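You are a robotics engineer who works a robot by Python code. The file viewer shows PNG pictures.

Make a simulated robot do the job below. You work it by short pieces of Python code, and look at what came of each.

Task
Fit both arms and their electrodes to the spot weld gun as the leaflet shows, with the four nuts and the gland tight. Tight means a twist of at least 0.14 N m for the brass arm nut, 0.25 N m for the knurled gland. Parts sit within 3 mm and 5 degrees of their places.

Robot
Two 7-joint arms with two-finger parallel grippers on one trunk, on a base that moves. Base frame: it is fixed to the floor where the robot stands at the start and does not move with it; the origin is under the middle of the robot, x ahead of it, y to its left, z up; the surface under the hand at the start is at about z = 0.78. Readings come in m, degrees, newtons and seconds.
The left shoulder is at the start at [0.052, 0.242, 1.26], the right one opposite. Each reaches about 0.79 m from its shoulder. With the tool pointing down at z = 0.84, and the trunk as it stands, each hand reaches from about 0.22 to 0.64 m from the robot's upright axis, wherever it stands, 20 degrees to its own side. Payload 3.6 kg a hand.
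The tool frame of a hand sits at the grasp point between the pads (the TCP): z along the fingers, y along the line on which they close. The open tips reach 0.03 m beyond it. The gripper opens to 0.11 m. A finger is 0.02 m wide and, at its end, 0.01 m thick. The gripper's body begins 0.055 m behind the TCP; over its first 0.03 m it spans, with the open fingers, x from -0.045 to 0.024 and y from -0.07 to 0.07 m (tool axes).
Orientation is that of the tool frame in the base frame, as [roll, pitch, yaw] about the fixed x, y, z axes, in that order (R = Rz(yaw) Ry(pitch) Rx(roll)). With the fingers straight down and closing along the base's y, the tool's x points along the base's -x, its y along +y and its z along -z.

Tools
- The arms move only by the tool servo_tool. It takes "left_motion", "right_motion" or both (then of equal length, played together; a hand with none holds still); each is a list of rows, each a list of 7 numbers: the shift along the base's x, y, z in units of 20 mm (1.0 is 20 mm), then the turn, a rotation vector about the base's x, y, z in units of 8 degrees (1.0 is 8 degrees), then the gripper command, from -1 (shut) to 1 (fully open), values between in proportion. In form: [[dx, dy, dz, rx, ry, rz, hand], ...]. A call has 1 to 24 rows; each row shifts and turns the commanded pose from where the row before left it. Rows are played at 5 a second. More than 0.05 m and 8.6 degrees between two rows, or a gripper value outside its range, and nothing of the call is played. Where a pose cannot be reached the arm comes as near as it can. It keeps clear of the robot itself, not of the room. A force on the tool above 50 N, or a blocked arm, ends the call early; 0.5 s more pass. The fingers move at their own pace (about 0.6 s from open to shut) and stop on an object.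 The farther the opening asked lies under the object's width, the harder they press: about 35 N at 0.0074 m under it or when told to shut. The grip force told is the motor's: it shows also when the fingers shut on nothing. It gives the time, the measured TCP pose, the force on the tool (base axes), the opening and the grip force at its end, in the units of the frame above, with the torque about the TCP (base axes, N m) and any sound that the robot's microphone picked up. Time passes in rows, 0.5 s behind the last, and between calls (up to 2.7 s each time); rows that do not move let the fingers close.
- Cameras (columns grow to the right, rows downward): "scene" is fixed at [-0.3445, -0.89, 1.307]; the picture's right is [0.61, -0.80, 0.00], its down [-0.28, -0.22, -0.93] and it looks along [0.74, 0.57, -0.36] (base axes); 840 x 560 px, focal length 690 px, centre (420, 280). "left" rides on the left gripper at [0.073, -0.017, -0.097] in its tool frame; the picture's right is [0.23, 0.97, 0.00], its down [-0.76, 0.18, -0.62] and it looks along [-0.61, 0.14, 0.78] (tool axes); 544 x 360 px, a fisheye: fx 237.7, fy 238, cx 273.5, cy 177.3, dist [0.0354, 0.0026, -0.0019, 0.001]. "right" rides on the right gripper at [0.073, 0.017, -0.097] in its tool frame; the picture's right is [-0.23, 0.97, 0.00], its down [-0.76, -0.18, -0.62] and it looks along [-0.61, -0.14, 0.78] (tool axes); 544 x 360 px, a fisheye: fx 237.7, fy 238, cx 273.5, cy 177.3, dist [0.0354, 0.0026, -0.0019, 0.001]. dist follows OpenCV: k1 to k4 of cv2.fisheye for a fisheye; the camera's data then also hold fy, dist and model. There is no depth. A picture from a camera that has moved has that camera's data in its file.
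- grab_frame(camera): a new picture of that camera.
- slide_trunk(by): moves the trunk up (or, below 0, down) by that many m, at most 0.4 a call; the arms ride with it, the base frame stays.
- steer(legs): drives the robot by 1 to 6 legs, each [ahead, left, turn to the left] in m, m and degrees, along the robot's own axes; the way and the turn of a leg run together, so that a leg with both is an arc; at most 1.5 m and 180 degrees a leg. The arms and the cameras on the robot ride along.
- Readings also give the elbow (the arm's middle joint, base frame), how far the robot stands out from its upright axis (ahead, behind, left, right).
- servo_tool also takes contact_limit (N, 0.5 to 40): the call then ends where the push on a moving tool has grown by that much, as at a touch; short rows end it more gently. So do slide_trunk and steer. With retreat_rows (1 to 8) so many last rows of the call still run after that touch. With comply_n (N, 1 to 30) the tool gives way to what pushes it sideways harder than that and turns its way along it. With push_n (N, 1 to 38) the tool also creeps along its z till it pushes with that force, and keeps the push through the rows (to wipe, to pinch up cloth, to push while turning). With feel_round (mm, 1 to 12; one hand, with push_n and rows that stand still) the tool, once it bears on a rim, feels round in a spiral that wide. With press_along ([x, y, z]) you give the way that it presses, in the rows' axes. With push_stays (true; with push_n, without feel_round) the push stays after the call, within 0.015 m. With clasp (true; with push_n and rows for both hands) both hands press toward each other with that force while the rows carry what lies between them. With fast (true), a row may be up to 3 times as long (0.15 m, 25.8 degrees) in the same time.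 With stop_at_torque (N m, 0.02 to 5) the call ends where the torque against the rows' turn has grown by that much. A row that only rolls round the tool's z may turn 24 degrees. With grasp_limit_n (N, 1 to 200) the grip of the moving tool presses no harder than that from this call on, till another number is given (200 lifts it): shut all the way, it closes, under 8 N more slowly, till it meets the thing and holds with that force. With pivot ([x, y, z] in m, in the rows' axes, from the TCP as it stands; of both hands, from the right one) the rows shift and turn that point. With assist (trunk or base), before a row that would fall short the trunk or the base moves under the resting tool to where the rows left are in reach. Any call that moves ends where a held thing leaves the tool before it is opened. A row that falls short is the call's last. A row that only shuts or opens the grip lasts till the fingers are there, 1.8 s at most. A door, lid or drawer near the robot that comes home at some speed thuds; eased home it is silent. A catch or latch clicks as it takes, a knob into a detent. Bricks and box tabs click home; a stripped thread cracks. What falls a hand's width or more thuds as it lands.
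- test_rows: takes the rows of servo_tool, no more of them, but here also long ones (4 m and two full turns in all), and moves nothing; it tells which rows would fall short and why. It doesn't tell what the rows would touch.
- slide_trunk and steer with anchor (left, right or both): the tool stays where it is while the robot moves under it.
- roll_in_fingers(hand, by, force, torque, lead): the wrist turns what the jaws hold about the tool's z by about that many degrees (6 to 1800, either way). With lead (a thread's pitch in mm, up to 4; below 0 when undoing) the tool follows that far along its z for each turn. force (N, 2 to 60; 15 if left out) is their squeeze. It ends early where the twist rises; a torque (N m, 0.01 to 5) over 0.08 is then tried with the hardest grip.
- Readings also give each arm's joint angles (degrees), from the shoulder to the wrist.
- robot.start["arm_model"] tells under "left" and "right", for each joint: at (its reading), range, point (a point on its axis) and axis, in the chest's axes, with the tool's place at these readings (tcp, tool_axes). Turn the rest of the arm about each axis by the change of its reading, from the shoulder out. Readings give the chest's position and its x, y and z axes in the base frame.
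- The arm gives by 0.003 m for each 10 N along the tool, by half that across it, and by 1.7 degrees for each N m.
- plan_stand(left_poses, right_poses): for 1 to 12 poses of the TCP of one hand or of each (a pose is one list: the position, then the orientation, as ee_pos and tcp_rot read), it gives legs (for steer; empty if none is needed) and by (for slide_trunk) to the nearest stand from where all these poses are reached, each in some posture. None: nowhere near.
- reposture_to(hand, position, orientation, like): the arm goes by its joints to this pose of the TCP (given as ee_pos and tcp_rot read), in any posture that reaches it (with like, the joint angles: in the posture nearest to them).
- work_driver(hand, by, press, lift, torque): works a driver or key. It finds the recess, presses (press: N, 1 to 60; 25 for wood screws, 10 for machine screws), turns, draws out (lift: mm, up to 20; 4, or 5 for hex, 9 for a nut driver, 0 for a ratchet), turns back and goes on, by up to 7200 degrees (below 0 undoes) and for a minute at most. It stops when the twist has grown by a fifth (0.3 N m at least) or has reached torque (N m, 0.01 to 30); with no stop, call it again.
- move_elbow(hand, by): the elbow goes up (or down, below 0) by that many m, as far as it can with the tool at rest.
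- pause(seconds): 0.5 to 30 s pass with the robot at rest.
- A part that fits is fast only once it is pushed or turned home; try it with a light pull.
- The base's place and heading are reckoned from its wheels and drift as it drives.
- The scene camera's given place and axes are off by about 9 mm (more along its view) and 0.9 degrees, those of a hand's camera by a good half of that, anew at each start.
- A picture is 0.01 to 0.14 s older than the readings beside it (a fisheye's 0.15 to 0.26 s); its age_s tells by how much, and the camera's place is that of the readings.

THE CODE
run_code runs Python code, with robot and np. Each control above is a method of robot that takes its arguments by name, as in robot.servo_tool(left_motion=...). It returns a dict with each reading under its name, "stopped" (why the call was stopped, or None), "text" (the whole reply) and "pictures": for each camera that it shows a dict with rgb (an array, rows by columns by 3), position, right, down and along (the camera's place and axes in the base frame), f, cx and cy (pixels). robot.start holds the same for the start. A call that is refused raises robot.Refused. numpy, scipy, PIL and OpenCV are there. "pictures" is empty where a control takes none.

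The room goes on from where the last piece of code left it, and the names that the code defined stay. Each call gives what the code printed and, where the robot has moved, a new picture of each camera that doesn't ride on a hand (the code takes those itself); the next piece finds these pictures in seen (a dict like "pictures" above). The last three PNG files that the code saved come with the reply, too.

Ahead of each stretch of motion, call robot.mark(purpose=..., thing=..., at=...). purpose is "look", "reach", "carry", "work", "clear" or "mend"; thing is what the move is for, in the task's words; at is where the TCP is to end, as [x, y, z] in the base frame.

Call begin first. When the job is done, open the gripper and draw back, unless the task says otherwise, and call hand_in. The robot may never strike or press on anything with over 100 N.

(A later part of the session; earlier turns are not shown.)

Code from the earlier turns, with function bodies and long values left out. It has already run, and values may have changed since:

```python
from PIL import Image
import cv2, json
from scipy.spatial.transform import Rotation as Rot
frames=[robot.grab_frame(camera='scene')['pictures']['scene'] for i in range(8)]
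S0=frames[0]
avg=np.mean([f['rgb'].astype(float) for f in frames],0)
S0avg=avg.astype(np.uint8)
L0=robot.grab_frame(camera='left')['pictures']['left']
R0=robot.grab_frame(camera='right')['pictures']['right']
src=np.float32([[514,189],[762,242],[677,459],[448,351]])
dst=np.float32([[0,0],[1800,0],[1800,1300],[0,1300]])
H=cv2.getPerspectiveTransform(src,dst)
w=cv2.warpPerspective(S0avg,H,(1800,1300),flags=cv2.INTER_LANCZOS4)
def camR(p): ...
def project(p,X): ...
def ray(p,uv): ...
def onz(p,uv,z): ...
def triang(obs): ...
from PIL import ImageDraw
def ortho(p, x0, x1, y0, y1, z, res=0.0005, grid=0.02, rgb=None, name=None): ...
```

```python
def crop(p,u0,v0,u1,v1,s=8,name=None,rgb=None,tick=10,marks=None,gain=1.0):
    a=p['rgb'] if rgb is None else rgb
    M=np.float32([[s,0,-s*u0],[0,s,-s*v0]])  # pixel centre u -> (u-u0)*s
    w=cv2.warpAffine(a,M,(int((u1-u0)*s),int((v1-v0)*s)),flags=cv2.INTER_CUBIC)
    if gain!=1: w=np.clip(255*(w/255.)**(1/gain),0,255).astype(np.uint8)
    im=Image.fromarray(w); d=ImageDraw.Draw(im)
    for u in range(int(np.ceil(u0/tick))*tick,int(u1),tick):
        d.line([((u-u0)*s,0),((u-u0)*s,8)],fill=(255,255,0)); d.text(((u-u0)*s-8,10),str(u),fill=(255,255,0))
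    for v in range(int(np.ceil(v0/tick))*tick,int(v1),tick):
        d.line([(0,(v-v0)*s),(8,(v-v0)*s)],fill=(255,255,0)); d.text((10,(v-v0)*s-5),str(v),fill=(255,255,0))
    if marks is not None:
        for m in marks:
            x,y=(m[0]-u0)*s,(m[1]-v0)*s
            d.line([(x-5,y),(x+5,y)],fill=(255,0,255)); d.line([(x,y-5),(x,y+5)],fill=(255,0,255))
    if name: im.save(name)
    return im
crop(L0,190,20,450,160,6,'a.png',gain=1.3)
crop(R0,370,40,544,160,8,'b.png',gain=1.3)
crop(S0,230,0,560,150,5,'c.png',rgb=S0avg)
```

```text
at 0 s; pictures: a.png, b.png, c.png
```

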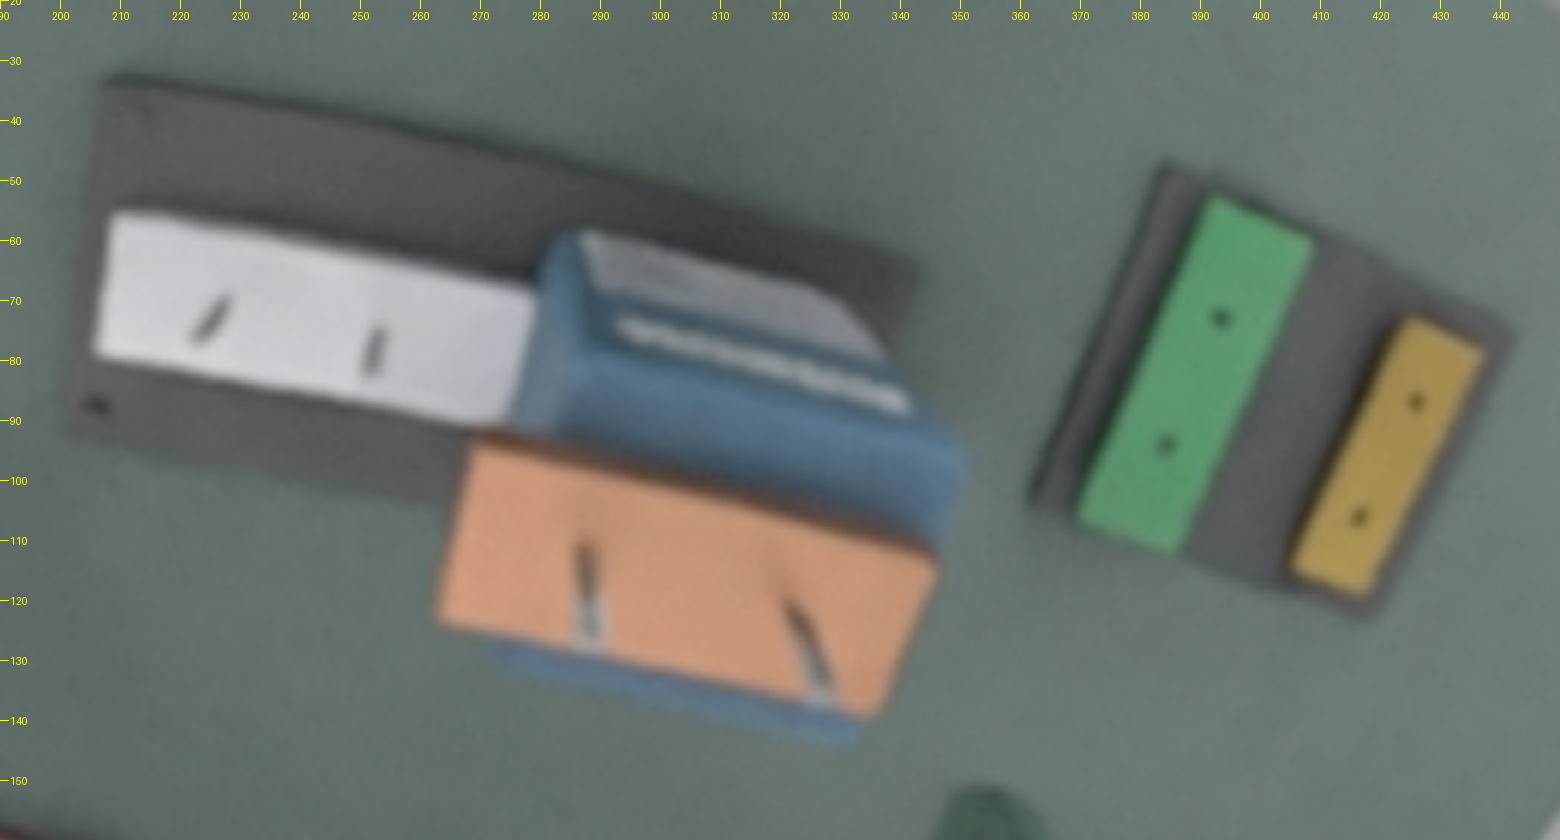

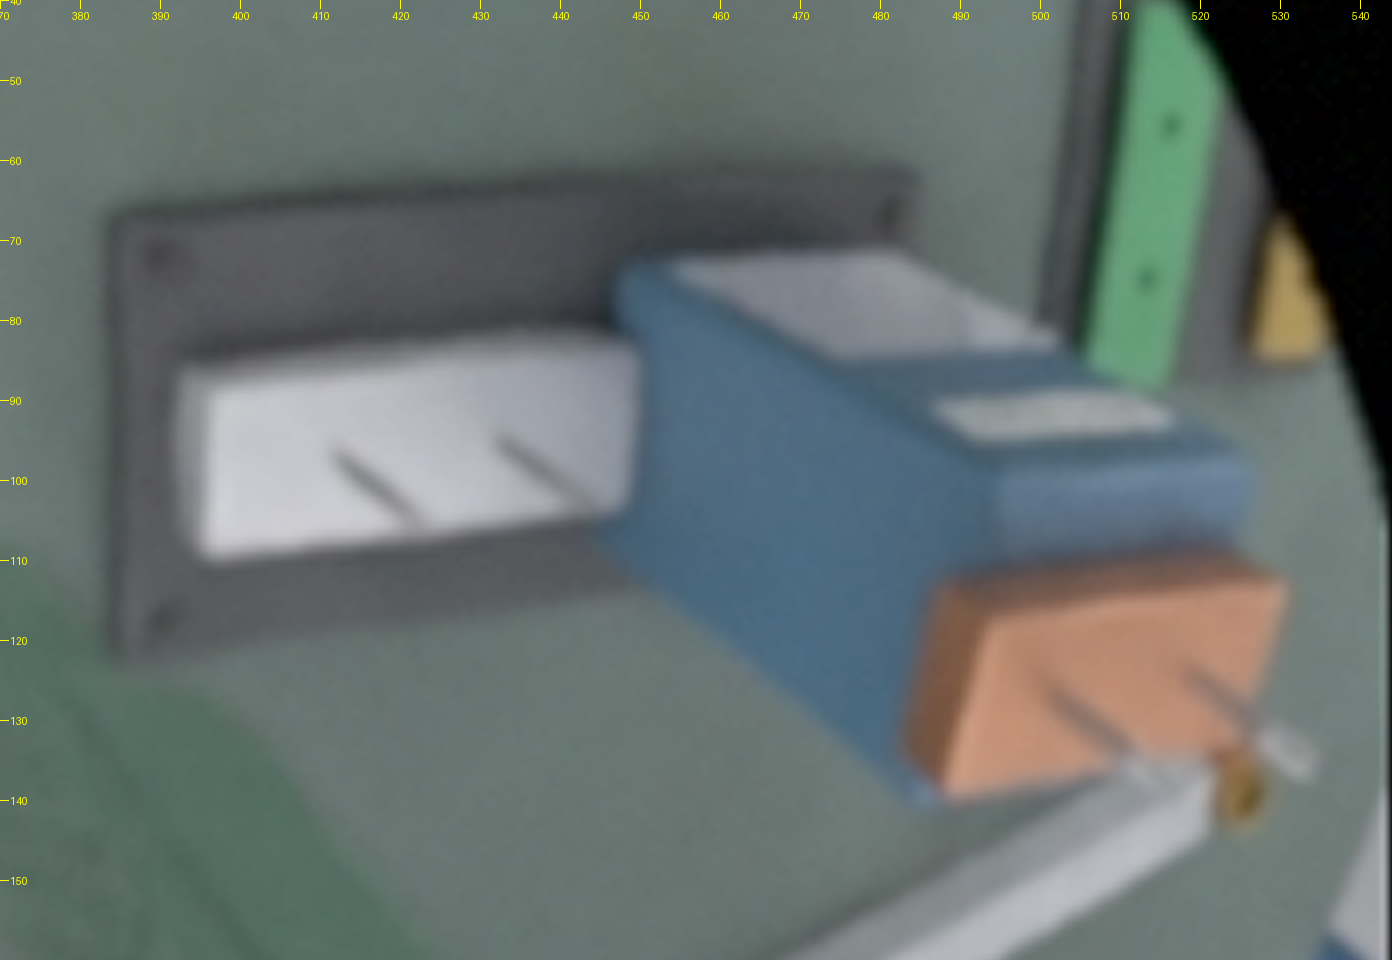

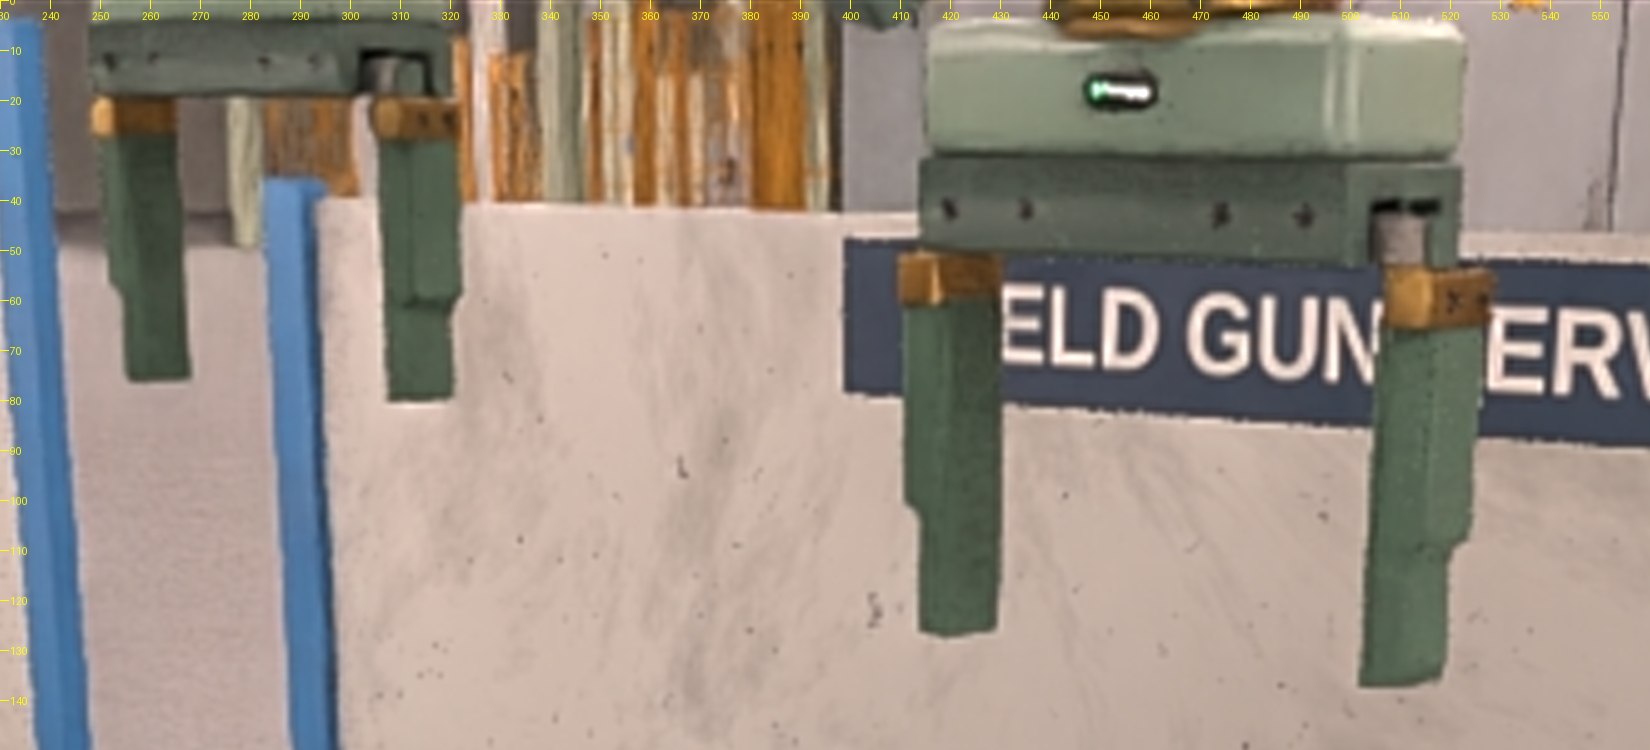

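```python
from scipy.optimize import least_squares
def adj(p,d):
    # d: 3 shift (camera axes), 3 rotvec (camera axes)
    q=dict(p); R=camR(p); R2=R@Rot.from_rotvec(d[3:]).as_matrix()
    q['position']=p['position']+R@d[:3]; q['right'],q['down'],q['along']=R2.T
    return q
PICS={'S0':('scene',S0),'L0':('left',L0),'R0':('right',R0)}
OBS={
 'cu_a':{'S0':(311.0,214.6),'L0':(269.3,94.5),'R0':(493.75,117.75)},
 'cu_b':{'S0':(261.8,203.6),'L0':(346.7,114.5),'R0':(531,113.1)},
 'cu_c':{'S0':(330.4,209.0),'L0':(262.7,123.3),'R0':(488.25,139.75)},
 'wh_a':{'S0':(371.2,335.2),'L0':(208.8,55.5),'R0':(396.25,88.75)},
 'wh_c':{'S0':(392.2,325.6),'L0':(206,78.8),'R0':(395.1,110)},
 'g1':{'S0':(185.2,295.4),'L0':(393.3,72.8),'R0':(516.4,55.6)},
 'g2':{'S0':(210.4,288.0),'L0':(384.3,94),'R0':(513.4,74.9)},
 'y2':{'S0':(181,275.2),'L0':(416.5,106.2)},
}
crop(R0,160,0,370,120,7,'a.png',gain=1.3)
crop(L0,60,0,200,50,10,'b.png',gain=1.3)
for k,o in OBS.items():
    X,e=triang([(PICS[n][1],uv) for n,uv in o.items()]); print(k,X.round(4),e)
def tryit(f,**k):
    try:
        r=f(**k); return r
    except robot.Refused as e:
        print('REFUSED',e)
r=robot.plan_stand(left_poses=[[0.41,0.26,0.82,180,0,90],[0.48,-0.1,0.87,180,0,-90],[0.235,0.03,0.825,180,0,-90],[0.48,0.04,1.06,180,0,-90]]); print(r['text'])
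r=robot.plan_stand(left_poses=[[0.73,0.2,0.83,180,0,-75]]); print(r['text'])
r=robot.plan_stand(right_poses=[[0.26,-0.49,0.82,180,0,180],[0.48,-0.07,0.88,180,0,-90],[0.35,-0.71,0.82,180,0,180],[0.48,0.07,1.07,180,0,180]]); print(r['text'])
```

```text
cu_a [ 0.4548 -0.0407  0.9898] [array([-2.26,  0.05]), array([-0.19, -1.14]), array([-0.97,  2.21])]
cu_b [0.4569 0.0918 0.9882] [array([-3.09, -0.1 ]), array([-1.03, -0.96]), array([-0.8,  2.2])]
cu_c [ 0.5059 -0.0391  0.9892] [array([-1.4 , -0.29]), array([ 0.6 , -1.55]), array([-1.05,  1.99])]
wh_a [ 0.4492 -0.1816  0.8052] [array([-0.02, -0.87]), array([ 1.18, -1.17]), array([-0.97,  1.05])]
wh_c [ 0.5062 -0.1817  0.8023] [array([ 0.42, -0.87]), array([ 1.24, -1.3 ]), array([-0.72,  0.96])]
g1 [0.3802 0.2516 0.7913] [array([-1.87,  0.31]), array([-1.12, -0.3 ]), array([0.39, 0.98])]
g2 [0.4412 0.2543 0.788 ] [array([-2.09,  0.03]), array([-0.98, -0.2 ]), array([-0.  ,  0.93])]
y2 [0.4426 0.359  0.7934] [array([-2.9 , -0.63]), array([-1.98,  0.72])]
legs: [[0.0, -0.075, 0.0]]
by: -0.1
legs: [[0.075, 0.0, 0.0], [0.0, 0.0, -30.0]]
by: -0.1
legs: [[0.0, -0.15, 0.0], [0.0, 0.0, 30.0]]
by: 0.0
at 0 s; pictures: scene, a.png, b.png
```

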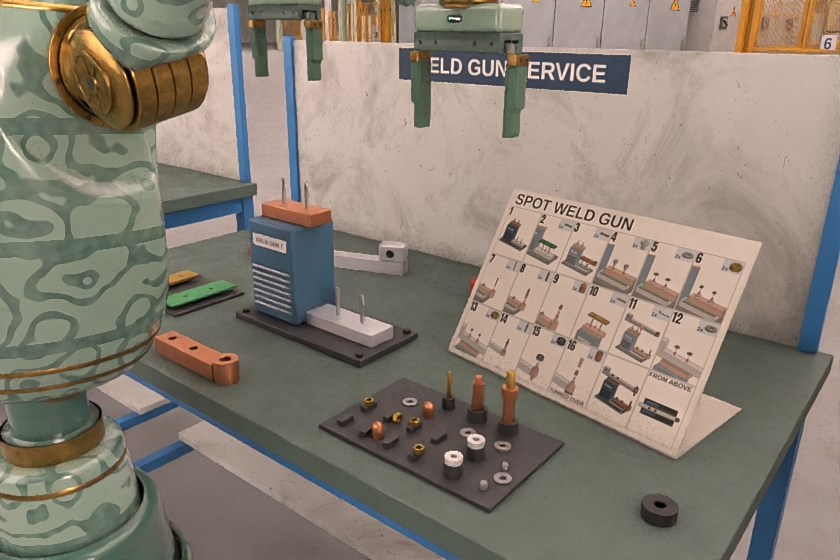

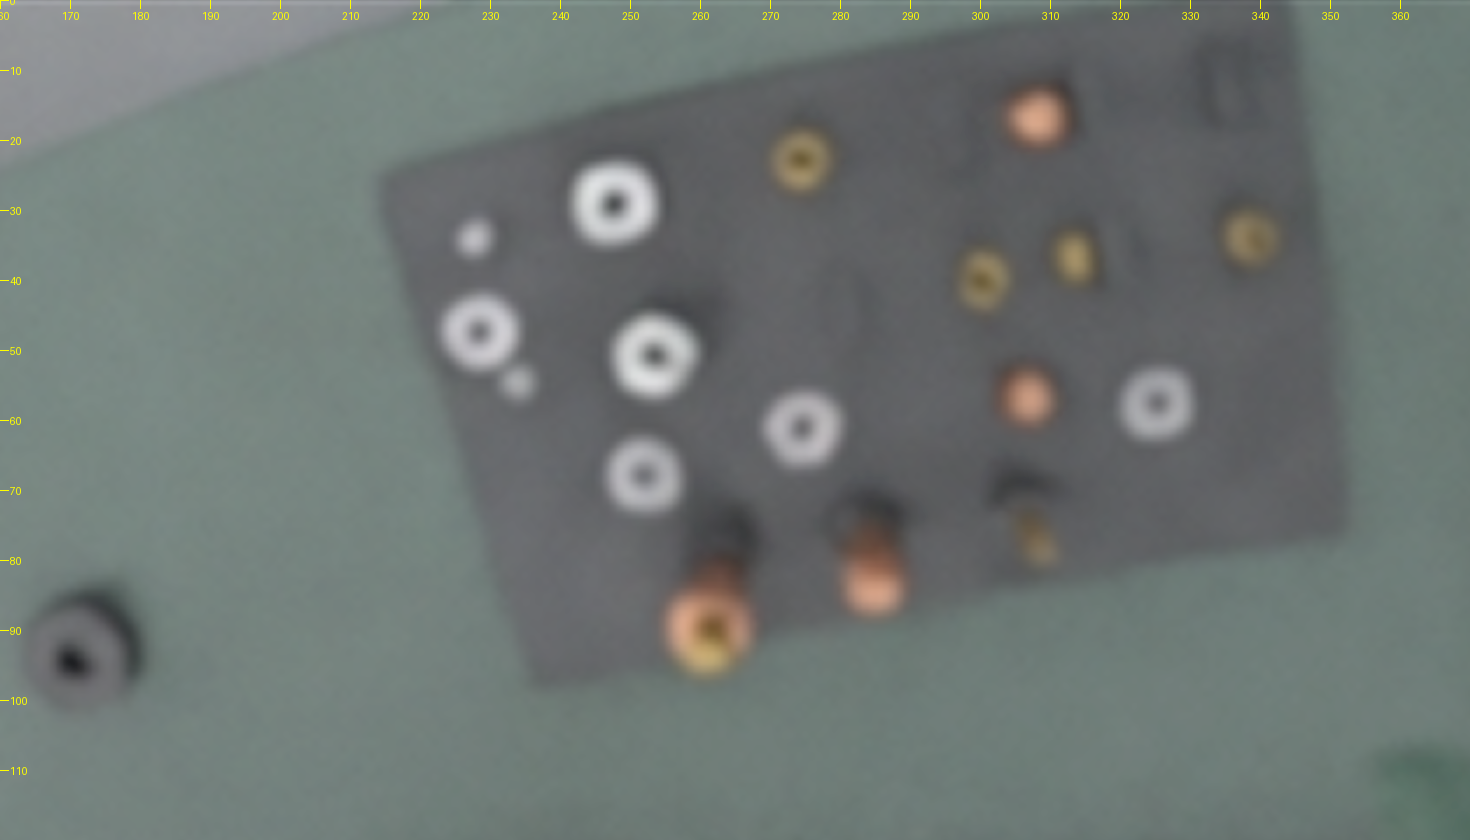

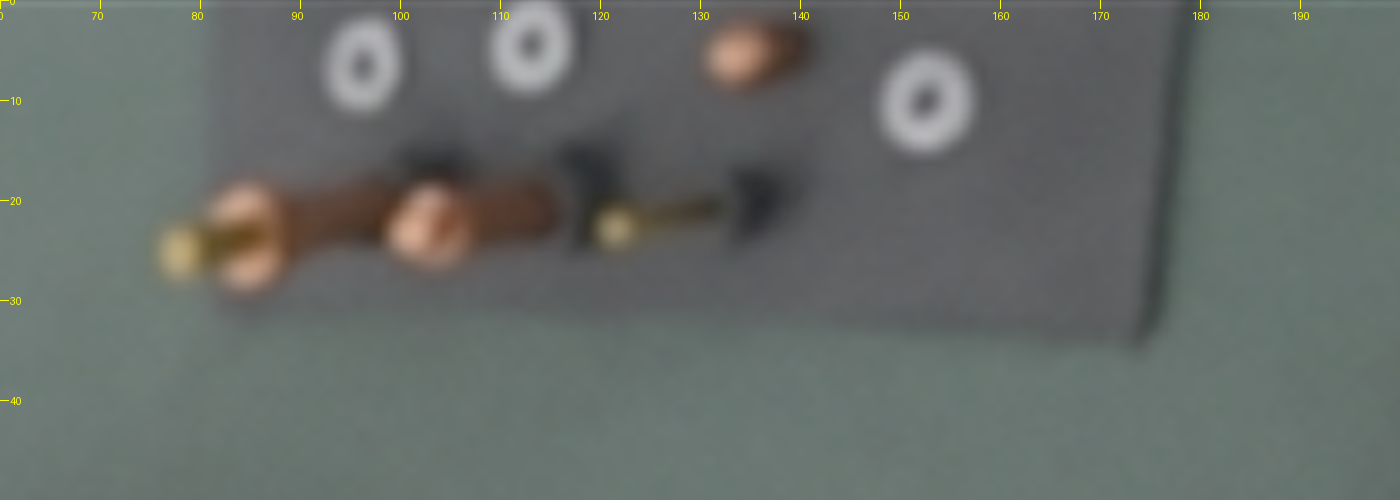

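```python
OBS.update({
'wA':{'S0':(409.75,401.25),'R0':(325.3,57.6),'L0':(152.6,10.1)},
'wB':{'S0':(467.4,431.9),'R0':(274.6,61.1),'L0':(113.2,4.5)},
'wC':{'S0':(502.25,445.1),'R0':(252.1,67.9),'L0':(96.3,6.5)},
'wD':{'S0':(502.4,477.4),'R0':(228.6,47.4)},
'b1':{'S0':(475.75,438.4),'R0':(253.4,50.7)},
'b2':{'S0':(453.4,455.4),'R0':(247.7,29)},
'nA':{'S0':(368.6,399.75),'R0':(338.7,33.9)},
'nB':{'S0':(414.4,419.6),'R0':(300.4,39.9)},
'nC':{'S0':(418.4,446.6),'R0':(274.4,22.9)},
'tube':{'S0':(449.25,371.25),'R0':(308.6,79),'L0':(121.7,22.8)},
'shank':{'S0':(478.6,375.9),'R0':(285,84.6),'L0':(101.5,23.2)},
'holder':{'S0':(510.75,370.9),'R0':(260.9,93.1),'L0':(77.9,25.1)},
'gland':{'S0':(659,503),'R0':(170.3,94.4)},
})
rp=np.array(robot.start['right_ee_pos']); lp=np.array(robot.start['left_ee_pos'])
KNOWN=[('S0',rp+[-0.01,0.065,-0.03],(413.8,126)),('S0',rp+[0.01,0.055,-0.03],(429.4,125.8)),('S0',rp+[-0.01,-0.055,-0.03],(501.8,137)),('S0',rp+[0.01,-0.065,-0.03],(519,135.4)),
('S0',lp+[-0.01,0.065,-0.03],(255.6,76)),('S0',lp+[0.01,0.055,-0.03],(268.2,75.8)),('S0',lp+[-0.01,-0.055,-0.03],(307.6,80.2)),('S0',lp+[0.01,-0.065,-0.03],(320.8,79.6))]
CAL={'scene':np.zeros(6),'left':np.zeros(6),'right':np.zeros(6)}
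PT={}
def BA(verbose=True,extra=None):
    keys=[k for k in OBS if len(OBS[k])>=2]
    x0=np.concatenate([CAL['scene'],CAL['left'],CAL['right']]+[PT[k] if k in PT else triang([(PICS[n][1],uv) for n,uv in OBS[k].items()])[0] for k in keys])
    def res(x,rep=False):
        cal={'scene':x[0:6],'left':x[6:12],'right':x[12:18]}
        P={n:adj(p,cal[c]) for n,(c,p) in PICS.items()}
        pts={k:x[18+3*i:21+3*i] for i,k in enumerate(keys)}
        r=[x[0:3]/[0.006,0.006,0.012],x[3:6]/0.011,x[6:9]/0.0035,x[9:12]/0.006,x[12:15]/0.0035,x[15:18]/0.006]
        for k in keys:
            es=[]
            for n,uv in OBS[k].items():
                e=project(P[n],pts[k])-uv; r.append(e/0.4); es.append((n,e.round(1).tolist()))
            if rep: print(k,pts[k].round(4),es)
        for n,X,uv in KNOWN:
            e=project(P[n],X)-uv; r.append(e/0.8)
            if rep and verbose>1: print('known',n,e.round(1))
        if extra: r.append(np.array(extra(pts)))
        return np.concatenate(r)
    s=least_squares(res,x0,loss='soft_l1',f_scale=2,x_scale=0.001)
    x=s.x; CAL['scene'],CAL['left'],CAL['right']=x[0:6],x[6:12],x[12:18]
    for i,k in enumerate(keys): PT[k]=x[18+3*i:21+3*i]
    if verbose: res(x,True)
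    cov=np.linalg.inv(s.jac.T@s.jac); sd=np.sqrt(np.diag(cov))
    for i,c in enumerate(CAL): print(c,(CAL[c][:3]*1000).round(1),np.degrees(CAL[c][3:]).round(2),'sd',(sd[6*i:6*i+3]*1000).round(1),np.degrees(sd[6*i+3:6*i+6]).round(2))
BA(2)
S=adj(S0,CAL['scene'])
zl=PT['wh_a'][2]; zu=PT['cu_a'][2]
for n,uv,z in [('s1',(337.6,314.6),zl),('s2',(362.0,322.6),zl),('u1',(284,203),zu),('u2',(306.2,208.2),zu)]:
    print(n,onz(S,uv,z).round(4))
def height(p,uv,xy):
    d=ray(p,uv); o=p['position']; t=((np.array(xy[:2])-o[:2])@d[:2])/(d[:2]@d[:2]); X=o+t*d; return X
print(height(S,(337.6,287),(0.48,-0.08)),height(S,(361,294.6),(0.48,-0.14)),height(S,(282.6,178),(0.48,0.055)),height(S,(306,182.6),(0.48,-0.005)))
```

```text
cu_a [ 0.4499 -0.041   0.9988] [('S0', [-0.4, 0.1]), ('L0', [-0.2, 0.1]), ('R0', [-0.0, 0.1])]
cu_b [0.4517 0.0892 0.9971] [('S0', [-0.1, -0.1]), ('L0', [0.1, -0.1]), ('R0', [-0.4, 0.2])]
cu_c [ 0.4994 -0.0403  0.9993] [('S0', [0.5, -0.0]), ('L0', [0.2, -0.1]), ('R0', [0.2, -0.1])]
wh_a [ 0.4456 -0.1809  0.8155] [('S0', [-0.2, -0.0]), ('L0', [-0.0, 0.1]), ('R0', [-0.2, 0.0])]
wh_c [ 0.5009 -0.1812  0.8143] [('S0', [0.3, 0.0]), ('L0', [0.0, -0.0]), ('R0', [0.3, -0.2])]
g1 [0.377  0.2496 0.7991] [('S0', [0.2, 0.1]), ('L0', [0.1, -0.1]), ('R0', [0.1, 0.0])]
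g2 [0.4367 0.2508 0.7974] [('S0', [0.2, -0.0]), ('L0', [0.2, -0.0]), ('R0', [-0.0, -0.1])]
y2 [0.4368 0.3545 0.8014] [('S0', [-0.4, -0.1]), ('L0', [-0.6, 0.2])]
wA [ 0.3566 -0.3372  0.7865] [('S0', [0.1, -0.1]), ('R0', [-0.2, -0.1]), ('L0', [0.3, -0.0])]
wB [ 0.343 -0.449  0.786] [('S0', [0.1, -0.0]), ('R0', [0.0, -0.0]), ('L0', [0.1, -0.1])]
wC [ 0.3466 -0.502   0.7855] [('S0', [-0.1, -0.0]), ('R0', [-0.2, 0.1]), ('L0', [0.2, 0.0])]
wD [ 0.2874 -0.5391  0.7852] [('S0', [0.0, -0.0]), ('R0', [0.0, -0.0])]
b1 [ 0.3063 -0.486   0.8094] [('S0', [-0.0, 0.0]), ('R0', [-0.0, 0.0])]
b2 [ 0.2584 -0.4853  0.8089] [('S0', [0.1, -0.0]), ('R0', [0.1, -0.1])]
nA [ 0.3066 -0.3015  0.7979] [('S0', [0.2, 0.0]), ('R0', [0.2, -0.2])]
nB [ 0.3067 -0.3853  0.7976] [('S0', [-0.1, 0.0]), ('R0', [-0.1, 0.1])]
nC [ 0.2594 -0.43    0.7976] [('S0', [0.1, -0.0]), ('R0', [0.1, -0.2])]
tube [ 0.3839 -0.3868  0.841 ] [('S0', [-0.0, 0.0]), ('R0', [0.1, -0.0]), ('L0', [-0.1, 0.1])]
shank [ 0.3835 -0.4367  0.8505] [('S0', [-0.1, 0.1]), ('R0', [0.1, 0.1]), ('L0', [-0.3, 0.0])]
holder [ 0.3832 -0.4865  0.8749] [('S0', [-0.3, 0.1]), ('R0', [-0.2, 0.4]), ('L0', [-0.1, -0.0])]
gland [ 0.3498 -0.7096  0.7935] [('S0', [-0.0, 0.0]), ('R0', [-0.1, 0.1])]
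known S0 [0.2 0.3]
known S0 [ 1.7 -0.4]
known S0 [-0.6 -0.3]
known S0 [-0.1  0.2]
known S0 [-0.9  0. ]
known S0 [ 0.5 -0. ]
known S0 [-0.9 -0.1]
known S0 [0.3 0.2]
scene [7.3 4.9 3.8] [ 0.78 -0.59 -1.01] sd [3.2 3.  5. ] [0.21 0.21 0.22]
left [ 1.2 -3.5  0.9] [ 0.1  -0.18  0.29] sd [2.5 2.6 2.2] [0.26 0.21 0.17]
right [ 0.5  6.8 -5.6] [ 0.22 -0.05 -0.06] sd [2.2 2.  2. ] [0.26 0.19 0.16]
s1 [ 0.4729 -0.0757  0.8155]
s2 [ 0.4746 -0.1336  0.8155]
u1 [0.4762 0.0565 0.9988]
u2 [ 0.4761 -0.0021  0.9988]
[ 0.47531548 -0.07534665  0.86768238] [ 0.47366762 -0.13324519  0.86822593] [0.47707872 0.05750239 1.04444216] [ 0.4776562  -0.00285489  1.04452799]
at 0 s; pictures: none, as the robot has not moved
```

```python
AM=robot.start['arm_model']
def rodr(a,t):
    K=np.array([[0,-a[2],a[1]],[a[2],0,-a[0]],[-a[1],a[0],0]]); return np.eye(3)+np.sin(t)*K+(1-np.cos(t))*K@K
ARM={}
for h in ['left','right']:
    m=AM[h]; ax=np.array(m['axis']); ax/=np.linalg.norm(ax,axis=1,keepdims=True)
    ARM[h]=dict(at=np.array(m['at']),rng=np.array(m['range']),pt=np.array(m['point']),ax=ax,tcp=np.array(m['tcp']),R=Rot.from_matrix(np.array(m['tool_axes']).T).as_matrix())
def chest(r): return np.array(r['chest position']),Rot.from_matrix(np.array(r['chest axes']).T).as_matrix()
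def FK(h,q,ch,full=False):
    m=ARM[h]; R=ch[1].copy(); p=ch[0].copy(); pts=[];axs=[]
    for i in range(7):
        pts.append(R@m['pt'][i]+p); axs.append(R@m['ax'][i])
        Ri=rodr(m['ax'][i],np.radians(q[i]-m['at'][i])); p=p+R@(m['pt'][i]-Ri@m['pt'][i]); R=R@Ri
    P=R@m['tcp']+p; RR=R@m['R']
    if full: return P,RR,np.array(pts),np.array(axs)
    return P,RR
def IK(h,P,R,ch,q0,it=60,margin=2):
    q=np.array(q0,float); rng=ARM[h]['rng']
    for k in range(it):
        p,r,pts,axs=FK(h,q,ch,True)
        e=np.concatenate([P-p,0.2*Rot.from_matrix(R@r.T).as_rotvec()])
        if np.linalg.norm(e)<1e-4: break
        J=np.concatenate([np.cross(axs,p-pts).T,0.2*axs.T])
        w=np.ones(7)
        for _ in range(3):
            Jw=J*w; dq=np.degrees(w*(Jw.T@np.linalg.solve(Jw@Jw.T+1e-4*np.eye(6),e)))
            bad=((q<=rng[:,0]+margin+1e-6)&(dq<0))|((q>=rng[:,1]-margin-1e-6)&(dq>0))
            if not bad.any(): break
            w[bad]=0
        s=min(1,15/np.abs(dq).max()) if np.abs(dq).max()>0 else 1
        q=np.clip(q+s*dq,rng[:,0]+margin,rng[:,1]-margin)
    return q,np.linalg.norm(e)
def ori(phi,tilt=0):
    # tool pointing down, tool x at azimuth phi; tilt>0 leans the hand's body toward +tool x (camera side)
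    R=Rot.from_euler('xyz',[180,0,phi],degrees=True).as_matrix()
    return R@Rot.from_euler('y',-tilt,degrees=True).as_matrix()
def rpy(R): return Rot.from_matrix(R).as_euler('xyz',degrees=True)
def pose(r,h): return np.array(r[h+'_ee_pos']),Rot.from_euler('xyz',r[h+'_tcp_rot'],degrees=True).as_matrix()
ST=robot.start; CH0=chest(ST)
for h in ['left','right']:
    P,R,pts,axs=FK(h,ST[h+'_joint angles'],CH0,True); print(h,P.round(4),rpy(R).round(1)); print(pts.round(3)); print([round(np.degrees(np.arccos(axs[i]@axs[i+1])),1) for i in range(6)])
print(ori(-90,20).round(2))
def sols(h,P,R,ch,n=40,seed=0):
    rs=np.random.RandomState(seed); rng=ARM[h]['rng']; out=[]
    for i in range(n):
        q,e=IK(h,np.array(P),R,ch,rs.uniform(rng[:,0],rng[:,1]))
        if e<1e-3: out.append((q,FK(h,q,ch,True)[2][3]))
    return out
np.set_printoptions(suppress=True,linewidth=160)
CH1=(CH0[0]+[0,0,-0.1],CH0[1])
for nm,h,P,R in [('green180','left',[0.407,0.25,0.825],ori(180)),('green0','left',[0.407,0.25,0.825],ori(0)),('place','left',[0.474,-0.104,0.85],ori(-90))]:
    print(nm)
    for q,el in sorted(sols(h,P,R,CH1,24),key=lambda a:a[1][2]): print(q.round(0),el.round(2))
```

```text
left [ 0.409  -0.0453  1.2553] [-180.   -0. -180.]
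[[ 0.052  0.173  1.26 ]
 [ 0.052  0.241  1.26 ]
 [ 0.13   0.246  1.311]
 [ 0.316  0.228  1.428]
 [ 0.362  0.145  1.445]
 [ 0.409 -0.045  1.445]
 [ 0.409 -0.045  1.39 ]]
[np.float64(90.0), np.float64(90.0), np.float64(90.0), np.float64(90.0), np.float64(60.0), np.float64(60.0)]
right [ 0.3154 -0.446   1.2223] [-1.799e+02  1.000e-01  1.800e+02]
[[ 0.052 -0.175  1.26 ]
 [ 0.052 -0.243  1.26 ]
 [ 0.038 -0.309  1.324]
 [ 0.034 -0.469  1.475]
 [ 0.13  -0.476  1.467]
 [ 0.315 -0.446  1.412]
 [ 0.315 -0.446  1.357]]
[np.float64(90.0), np.float64(90.0), np.float64(90.0), np.float64(90.0), np.float64(60.0), np.float64(60.0)]
[[ 0.   -1.   -0.  ]
 [-0.94 -0.    0.34]
 [-0.34  0.   -0.94]]
green180
[  29.   36.  -30.  112.  103. -144.   97.] [0.18 0.41 0.93]
[  29.   36.  -30.  112.  103. -144.   97.] [0.18 0.41 0.93]
[  45.   49.  -54.  112. -160.  118. -168.] [0.21 0.46 1.  ]
[  46.   49.  -55.  112.  100. -117.   91.] [0.21 0.46 1.  ]
[  47.   50.  -57.  112. -158.  116. -166.] [0.21 0.46 1.01]
[  48.   50.  -58.  112. -157.  115. -165.] [0.21 0.46 1.01]
[  57.   53.  -69.  112. -149.  107. -158.] [0.22 0.47 1.04]
[ 111.   42. -140.  112. -109.   58. -129.] [0.29 0.44 1.2 ]
[ -63.  145.   29.  112. -100.   46. -126.] [0.31 0.41 1.24]
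green0
[  24.   27.  -21.  112.  108. -162.  -76.] [0.17 0.37 0.9 ]
[  39.   45.  -45.  112.  100. -127.  -87.] [0.2  0.45 0.97]
[  44.   48.  -53.  112. -162.  119.   11.] [0.21 0.46 1.  ]
[  44.   48.  -53.  112. -161.  119.   11.] [0.21 0.46 1.  ]
[  44.   48.  -53.  112. -161.  119.   11.] [0.21 0.46 1.  ]
[ 68.  54. -84. 112.  99. -97. -92.] [0.24 0.48 1.07]
[  74.   54.  -91.  112. -136.   93.   32.] [0.24 0.48 1.08]
[ 103.   47. -129.  112.  100.  -67.  -97.] [0.28 0.46 1.17]
[ 113.   40. -144.  112.  102.  -53. -100.] [0.3  0.43 1.22]
[ -63.  145.   29.  112. -100.   46.   54.] [0.31 0.41 1.24]
place
[ 56. -21. -45.  56. 156. 131. -87.] [0.28 0.11 0.99]
[ 56. -21. -45.  56. 156. 131. -87.] [0.28 0.11 0.99]
[ 56. -21. -45.  56. 156. 131. -87.] [0.28 0.11 0.99]
[  58.  -19.  -50.   56.   76. -129. -170.] [0.29 0.12 1.  ]
[  69.  -13.  -73.   56. -161.  114.  -64.] [0.32 0.14 1.04]
[  75.  -12.  -82.   56. -148.  108.  -58.] [0.33 0.15 1.06]
[  75.  -12.  -83.   56. -146.  107.  -57.] [0.33 0.15 1.06]
[  77.  -12.  -86.   56.  104. -104. -170.] [0.34 0.15 1.07]
[  77.  -12.  -86.   56.  104. -104. -170.] [0.34 0.15 1.07]
[  90.  -13. -108.   56. -110.   87.  -46.] [0.35 0.14 1.12]
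at 0 s; pictures: none, as the robot has not moved
```

```python
def PP(P,R): return [float(v) for v in list(P)+list(rpy(R))]
tests=[('L green',"left",[0.407,0.25,0.825],ori(180)),('L place',"left",[0.474,-0.104,0.845],ori(-90)),('L arm',"left",[0.235,0.02,0.82],ori(-90)),('L arm +90',"left",[0.235,0.02,0.82],ori(90)),
('R arm',"right",[0.235,0.02,0.82],ori(-90)),('R arm t',"right",[0.235,0.02,0.82],ori(-90,15)),('R place',"right",[0.474,-0.13,0.86],ori(-90,15)),('R bush',"right",[0.258,-0.485,0.83],ori(-90,15)),('R wash',"right",[0.287,-0.539,0.815],ori(180)),
('R s1a',"right",[0.474,-0.08,0.89],ori(-150,25)),('R s1b',"right",[0.474,-0.08,0.89],ori(-30,25)),('R u1',"right",[0.474,0.057,1.07],ori(180)),('R gland',"right",[0.35,-0.71,0.815],ori(180)),('L up','left',[0.715,0.2,0.82],ori(106))]
for nm,h,P,R in tests:
    r=robot.plan_stand(**{h+'_poses':[PP(P,R)]}); print(nm,r['text'].replace('\n',' '))
S=adj(S0,CAL['scene'])
for uv in [(158,130),(163,200),(168,270),(165,310),(158,338),(145,358),(120,378),(90,410),(128,460),(140,480),(175,530)]:
    d=ray(S,uv); o=S['position']; t=-(o[:2]@d[:2])/(d[:2]@d[:2]); X=o+t*d; print(uv,X.round(3),np.hypot(*X[:2]).round(3))
print(onz(S,[(165,400),(300,470),(450,548)],0.78))
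```

```text
L green legs: [] by: 0.0
L place legs: [] by: -0.3
L arm legs: [] by: 0.0
L arm +90 legs: [] by: 0.0
R arm legs: [] by: 0.0
R arm t legs: [] by: 0.0
R place legs: [] by: 0.0
R bush legs: [] by: 0.0
R wash legs: [] by: 0.0
R s1a legs: [] by: 0.0
R s1b legs: [] by: -0.1
R u1 legs: [[0.0, 0.15, 0.0]] by: 0.0
R gland legs: [[0.075, -0.075, 0.0]] by: -0.1
L up legs: [[0.075, 0.0, 0.0], [0.0, 0.0, -30.0]] by: -0.1
(158, 130) [ 0.151 -0.092  1.176] 0.177
(163, 200) [ 0.148 -0.089  1.086] 0.173
(168, 270) [ 0.145 -0.087  0.99 ] 0.169
(165, 310) [ 0.137 -0.08   0.932] 0.159
(158, 338) [ 0.127 -0.072  0.891] 0.145
(145, 358) [ 0.11  -0.059  0.863] 0.125
(120, 378) [ 0.081 -0.04   0.837] 0.09
(90, 410) [ 0.042 -0.018  0.795] 0.046
(128, 460) [ 0.076 -0.036  0.704] 0.084
(140, 480) [ 0.086 -0.043  0.666] 0.096
(175, 530) [ 0.118 -0.065  0.566] 0.134
[[ 0.13791533 -0.04883161  0.78      ]
 [ 0.14616493 -0.33082943  0.78      ]
 [ 0.15251943 -0.55755211  0.78      ]]
at 0 s; pictures: scene
```

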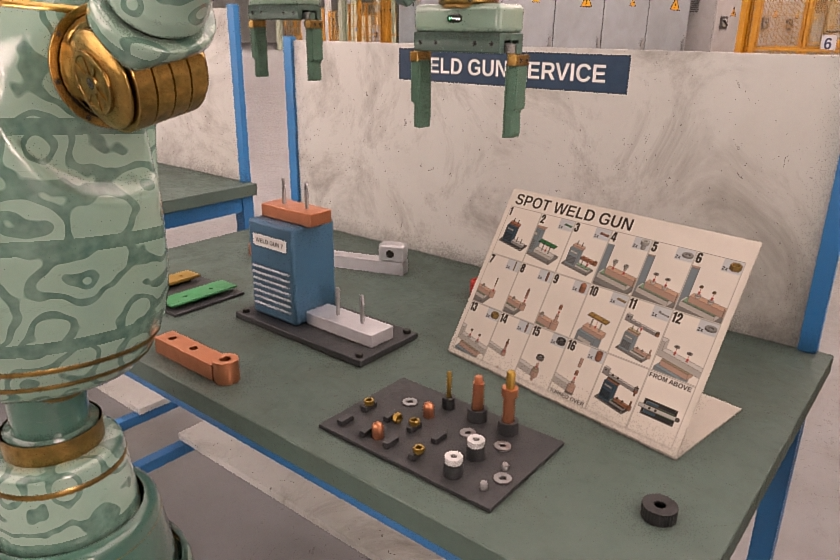

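```python
LAST=robot.start
def rd(r,h=None,show=True):
    global LAST
    LAST=r
    if show:
        if r.get('stopped'): print('STOPPED:',r['stopped'])
        for hh in ([h] if h else ['left','right']):
            P,R=pose(r,hh)
            print(f"t={r['time_s']} {hh} P",P.round(4),'rpy',r[hh+'_tcp_rot'],'F',r[hh+'_force'],'T',r[hh+'_wrist_torque'],'w',r[hh+'_grip_width'],'gf',r[hh+'_gripper_force'],'q',np.round(r[hh+'_joint angles']).astype(int).tolist(),'el',np.round(r[hh+'_elbow'],2))
        for l in r['text'].split('\n'):
            k=l.split(':')[0]
            if not (k.startswith('left_') or k.startswith('right_') or k in('time_s','trunk travel left (down, up)','robot x, y, heading','stands out','chest position','chest axes')): print('  |',l)
    return r
STAND=0
PSTAND={'S0':None,'L0':0,'R0':0}
def snap(cam,name):
    r=robot.grab_frame(camera=cam); p=r['pictures'][cam]
    if cam!='scene': p['tcp']=pose(LAST,cam); p['w']=LAST[cam+'_grip_width']
    PICS[name]=(cam,p); PSTAND[name]=None if cam=='scene' else STAND
    return p
robot.mark(purpose='reach',thing='green insulating plate',at=[0.41,-0.145,1.256])
r=rd(robot.steer(legs=[[0,-0.1,0]])); print(r['robot x, y, heading'],r['chest position'],r['chest axes'])
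STAND=1
L1=snap('left','L1'); R1=snap('right','R1'); S1=snap('scene','S1')
Image.fromarray(np.concatenate([cv2.resize(p['rgb'],None,fx=2,fy=2,interpolation=cv2.INTER_CUBIC) for p in (L1,R1)],0)).save('a.png')
```

```text
t=1.4 left P [ 0.4095 -0.145   1.2556] rpy [-180.0, 0.0, -180.0] F [0.1, -1.0, 0.2] T [-0.05, 0.04, 0.0] w 0.1098 gf 0.1 q [128, 3, -98, 81, -92, 110, -139] el [0.31 0.12 1.43]
t=1.4 right P [ 0.3157 -0.5461  1.2238] rpy [-179.9, 0.0, 179.9] F [-0.3, 1.5, 0.5] T [-0.07, 0.04, 0.03] w 0.1099 gf 0.0 q [17, 135, -15, 116, 156, -88, 35] el [ 0.03 -0.57  1.48]
[-0.0009, -0.1011, 0.1] [0.0337, -0.0995, 1.2629] [[0.996, -0.002, -0.089], [0.0019, 1.0, -0.0019], [0.089, 0.0018, 0.996]]
at 1 s; pictures: scene, a.png
```

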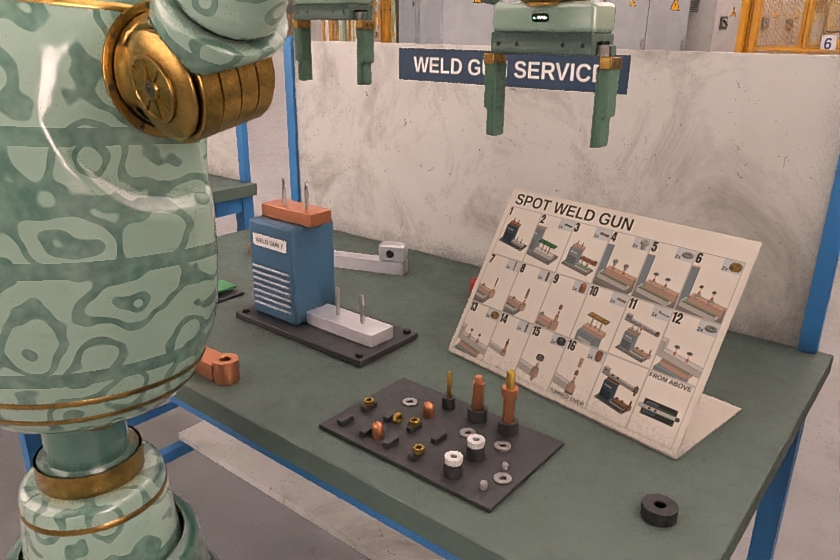

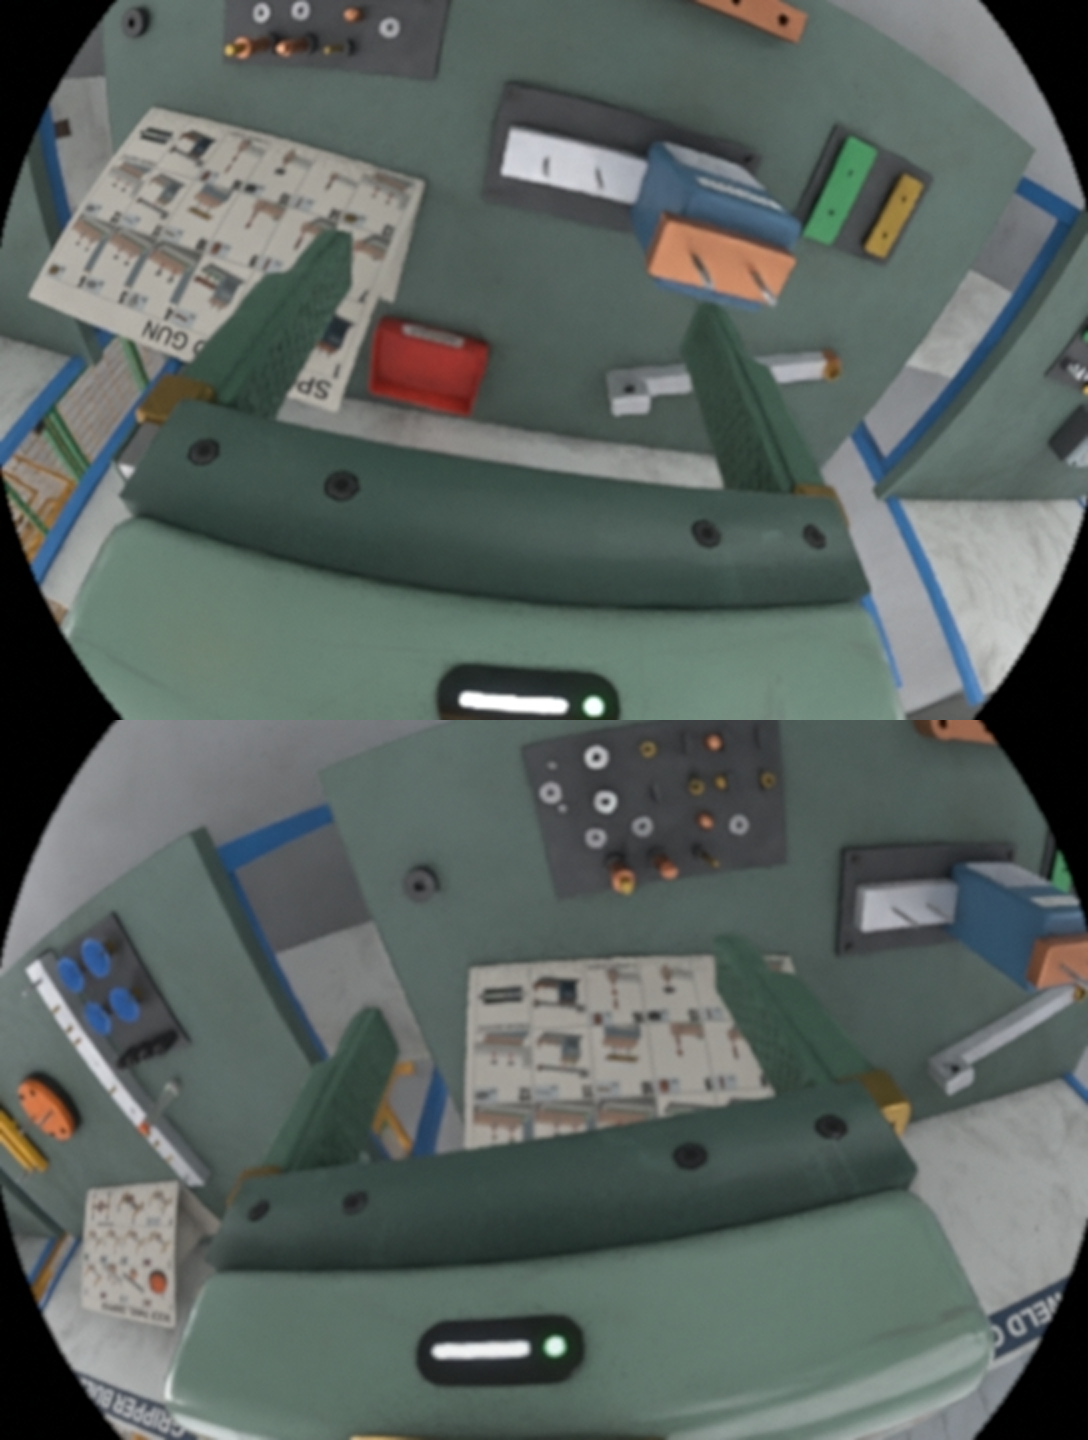

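```python
from scipy.spatial.transform import Slerp
def gcmd(w): return float(np.clip(w/0.11*2-1,-1,1))
GRIP={'left':1.0,'right':1.0}
def plan(h,wps,w=None,step=0.04,astep=7.5,blend=0.04,start=None,wspan=(0.0,0.7),n=None,ease=True,tail=0):
    """wps: list of (P,R); returns rows along a rounded path with eased speed"""
    P0,R0_=start if start is not None else pose(LAST,h)
    Ps=[P0]+[np.array(p,float) for p,_ in wps]; Rs=[R0_]
    for _,R in wps: Rs.append(Rs[-1] if R is None else R)
    dP=[];dR=[]
    N=200
    for i in range(len(Ps)-1):
        t=np.linspace(0,1,N,endpoint=False)
        dP.append(Ps[i]+t[:,None]*(Ps[i+1]-Ps[i])); rv=Rot.from_matrix(Rs[i+1]@Rs[i].T).as_rotvec()
        dR.append((Rot.from_rotvec(t[:,None]*rv)*Rot.from_matrix(Rs[i])).as_matrix())
    dP=np.concatenate(dP+[Ps[-1][None]]); dR=np.concatenate(dR+[Rs[-1][None]])
    for i in range(1,len(Ps)-1):
        a=np.linalg.norm(Ps[i]-Ps[i-1]); b=np.linalg.norm(Ps[i+1]-Ps[i])
        if min(a,b)<1e-4 or blend<=0: continue
        ka=int(N*min(blend/a,0.45)); kb=int(N*min(blend/b,0.45))
        A=dP[i*N-ka].copy(); B=dP[i*N+kb].copy()
        t=np.concatenate([np.linspace(0,0.5,ka,endpoint=False),np.linspace(0.5,1,kb+1)])[:,None]
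        dP[i*N-ka:i*N+kb+1]=(1-t)**2*A+2*t*(1-t)*Ps[i]+t**2*B
    ds=np.linalg.norm(np.diff(dP,axis=0),axis=1)/step
    da=np.degrees(Rot.from_matrix(dR[1:]@dR[:-1].transpose(0,2,1)).magnitude())/astep
    s=np.concatenate([[0],np.cumsum(np.maximum(ds,da)+1e-9)])
    if n is None: n=max(1,int(np.ceil(s[-1]+(2 if ease and s[-1]>1 else 0))))
    v=np.ones(n)
    if ease and n>=4: v[0]=v[-1]=0.35; v[1]=v[-2]=0.7
    elif ease and n==3: v[0]=v[-1]=0.6
    u=np.concatenate([[0],np.cumsum(v)])/v.sum()*s[-1]
    idx=np.interp(u,s,np.arange(len(s)))
    Pk=np.stack([np.interp(idx,np.arange(len(s)),dP[:,j]) for j in range(3)],1)
    Rk=Slerp(np.arange(len(s)),Rot.from_matrix(dR))(np.clip(idx,0,len(s)-1))
    g0=GRIP[h]; g1=g0 if w is None else gcmd(w)
    rows=[]
    for k in range(n):
        f=np.clip(((k+1)/n-wspan[0])/max(wspan[1]-wspan[0],1e-6),0,1)
        rows.append([float(x) for x in list((Pk[k+1]-Pk[k])/0.02)+list(np.degrees((Rk[k+1]*Rk[k].inv()).as_rotvec())/8)+[g0+(g1-g0)*f]])
    rows+= [[0,0,0,0,0,0,g1]]*tail
    return rows
def play(h,rows,show=True,**kw):
    for i in range(0,len(rows),24):
        r=robot.servo_tool(**{h+'_motion':rows[i:i+24]},**kw)
        GRIP[h]=rows[i:i+24][-1][6]
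        rd(r,h,show and (i+24>=len(rows) or bool(r['stopped'])))
        if r['stopped']: break
    return r
def test(h,rows):
    while len(rows)>24:
        new=[]
        for i in range(0,len(rows),2):
            a=rows[i:i+2]
            if len(a)==1: new.append(a[0]); continue
            rv=np.degrees((Rot.from_rotvec(np.radians(np.array(a[1][3:6])*8))*Rot.from_rotvec(np.radians(np.array(a[0][3:6])*8))).as_rotvec())/8
            new.append([a[0][j]+a[1][j] for j in range(3)]+[float(x) for x in rv]+[a[1][6]])
        rows=new
    r=robot.test_rows(**{h+'_motion':rows}); print('TEST',len(rows),r['text']); return r
def tool2base(p,X): return p['tcp'][0]+np.asarray(X)@p['tcp'][1].T
def tips(w): return np.array([[sx*0.01,sy*(w/2+o),0.03] for sy in(-1,1) for sx in (1,-1) for o in (0,0.01)])
def montage(ims,name,cols=None):
    cols=cols or len(ims); W=max(i.width for i in ims); H=max(i.height for i in ims); rows=-(-len(ims)//cols)
    m=Image.new('RGB',(W*cols,H*rows))
    for k,i in enumerate(ims): m.paste(i,((k%cols)*W,(k//cols)*H))
    m.save(name)
ims=[]
for p in (L1,R1):
    uv=project(p,tool2base(p,tips(0.1098))); print(uv.round(1).tolist())
    for c in (uv[:4].mean(0),uv[4:].mean(0)):
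        u,v=int(c[0]),int(c[1]); ims.append(crop(p,u-30,v-25,u+30,v+35,12,marks=uv,gain=1.5,tick=5))
montage(ims,'a.png',2)
rows=plan('left',[([0.40,0.12,1.18],None),([0.40,0.25,0.95],ori(180))],w=0.075); test('left',rows)
rows=plan('left',[([0.40,0.12,1.18],None),([0.407,0.25,0.825],ori(180)),([0.37,0.22,1.12],ori(180)),([0.38,-0.12,1.12],ori(-90)),([0.474,-0.12,0.9],ori(-90)),([0.474,-0.104,0.845],ori(-90))],w=0.075); test('left',rows)
```

```text
[[191.2, 114.5], [175.6, 112.0], [189.9, 142.8], [175.3, 140.2], [361.9, 150.6], [374.5, 153.9], [349.9, 174.1], [362.1, 176.7]]
[[186.8, 152.0], [174.0, 155.3], [198.8, 175.6], [186.5, 178.1], [358.9, 116.3], [374.5, 113.8], [360.0, 144.6], [374.6, 142.0]]
TEST 16 every row is in reach
TEST 22 every row is in reach
at 1 s; pictures: scene, a.png
```

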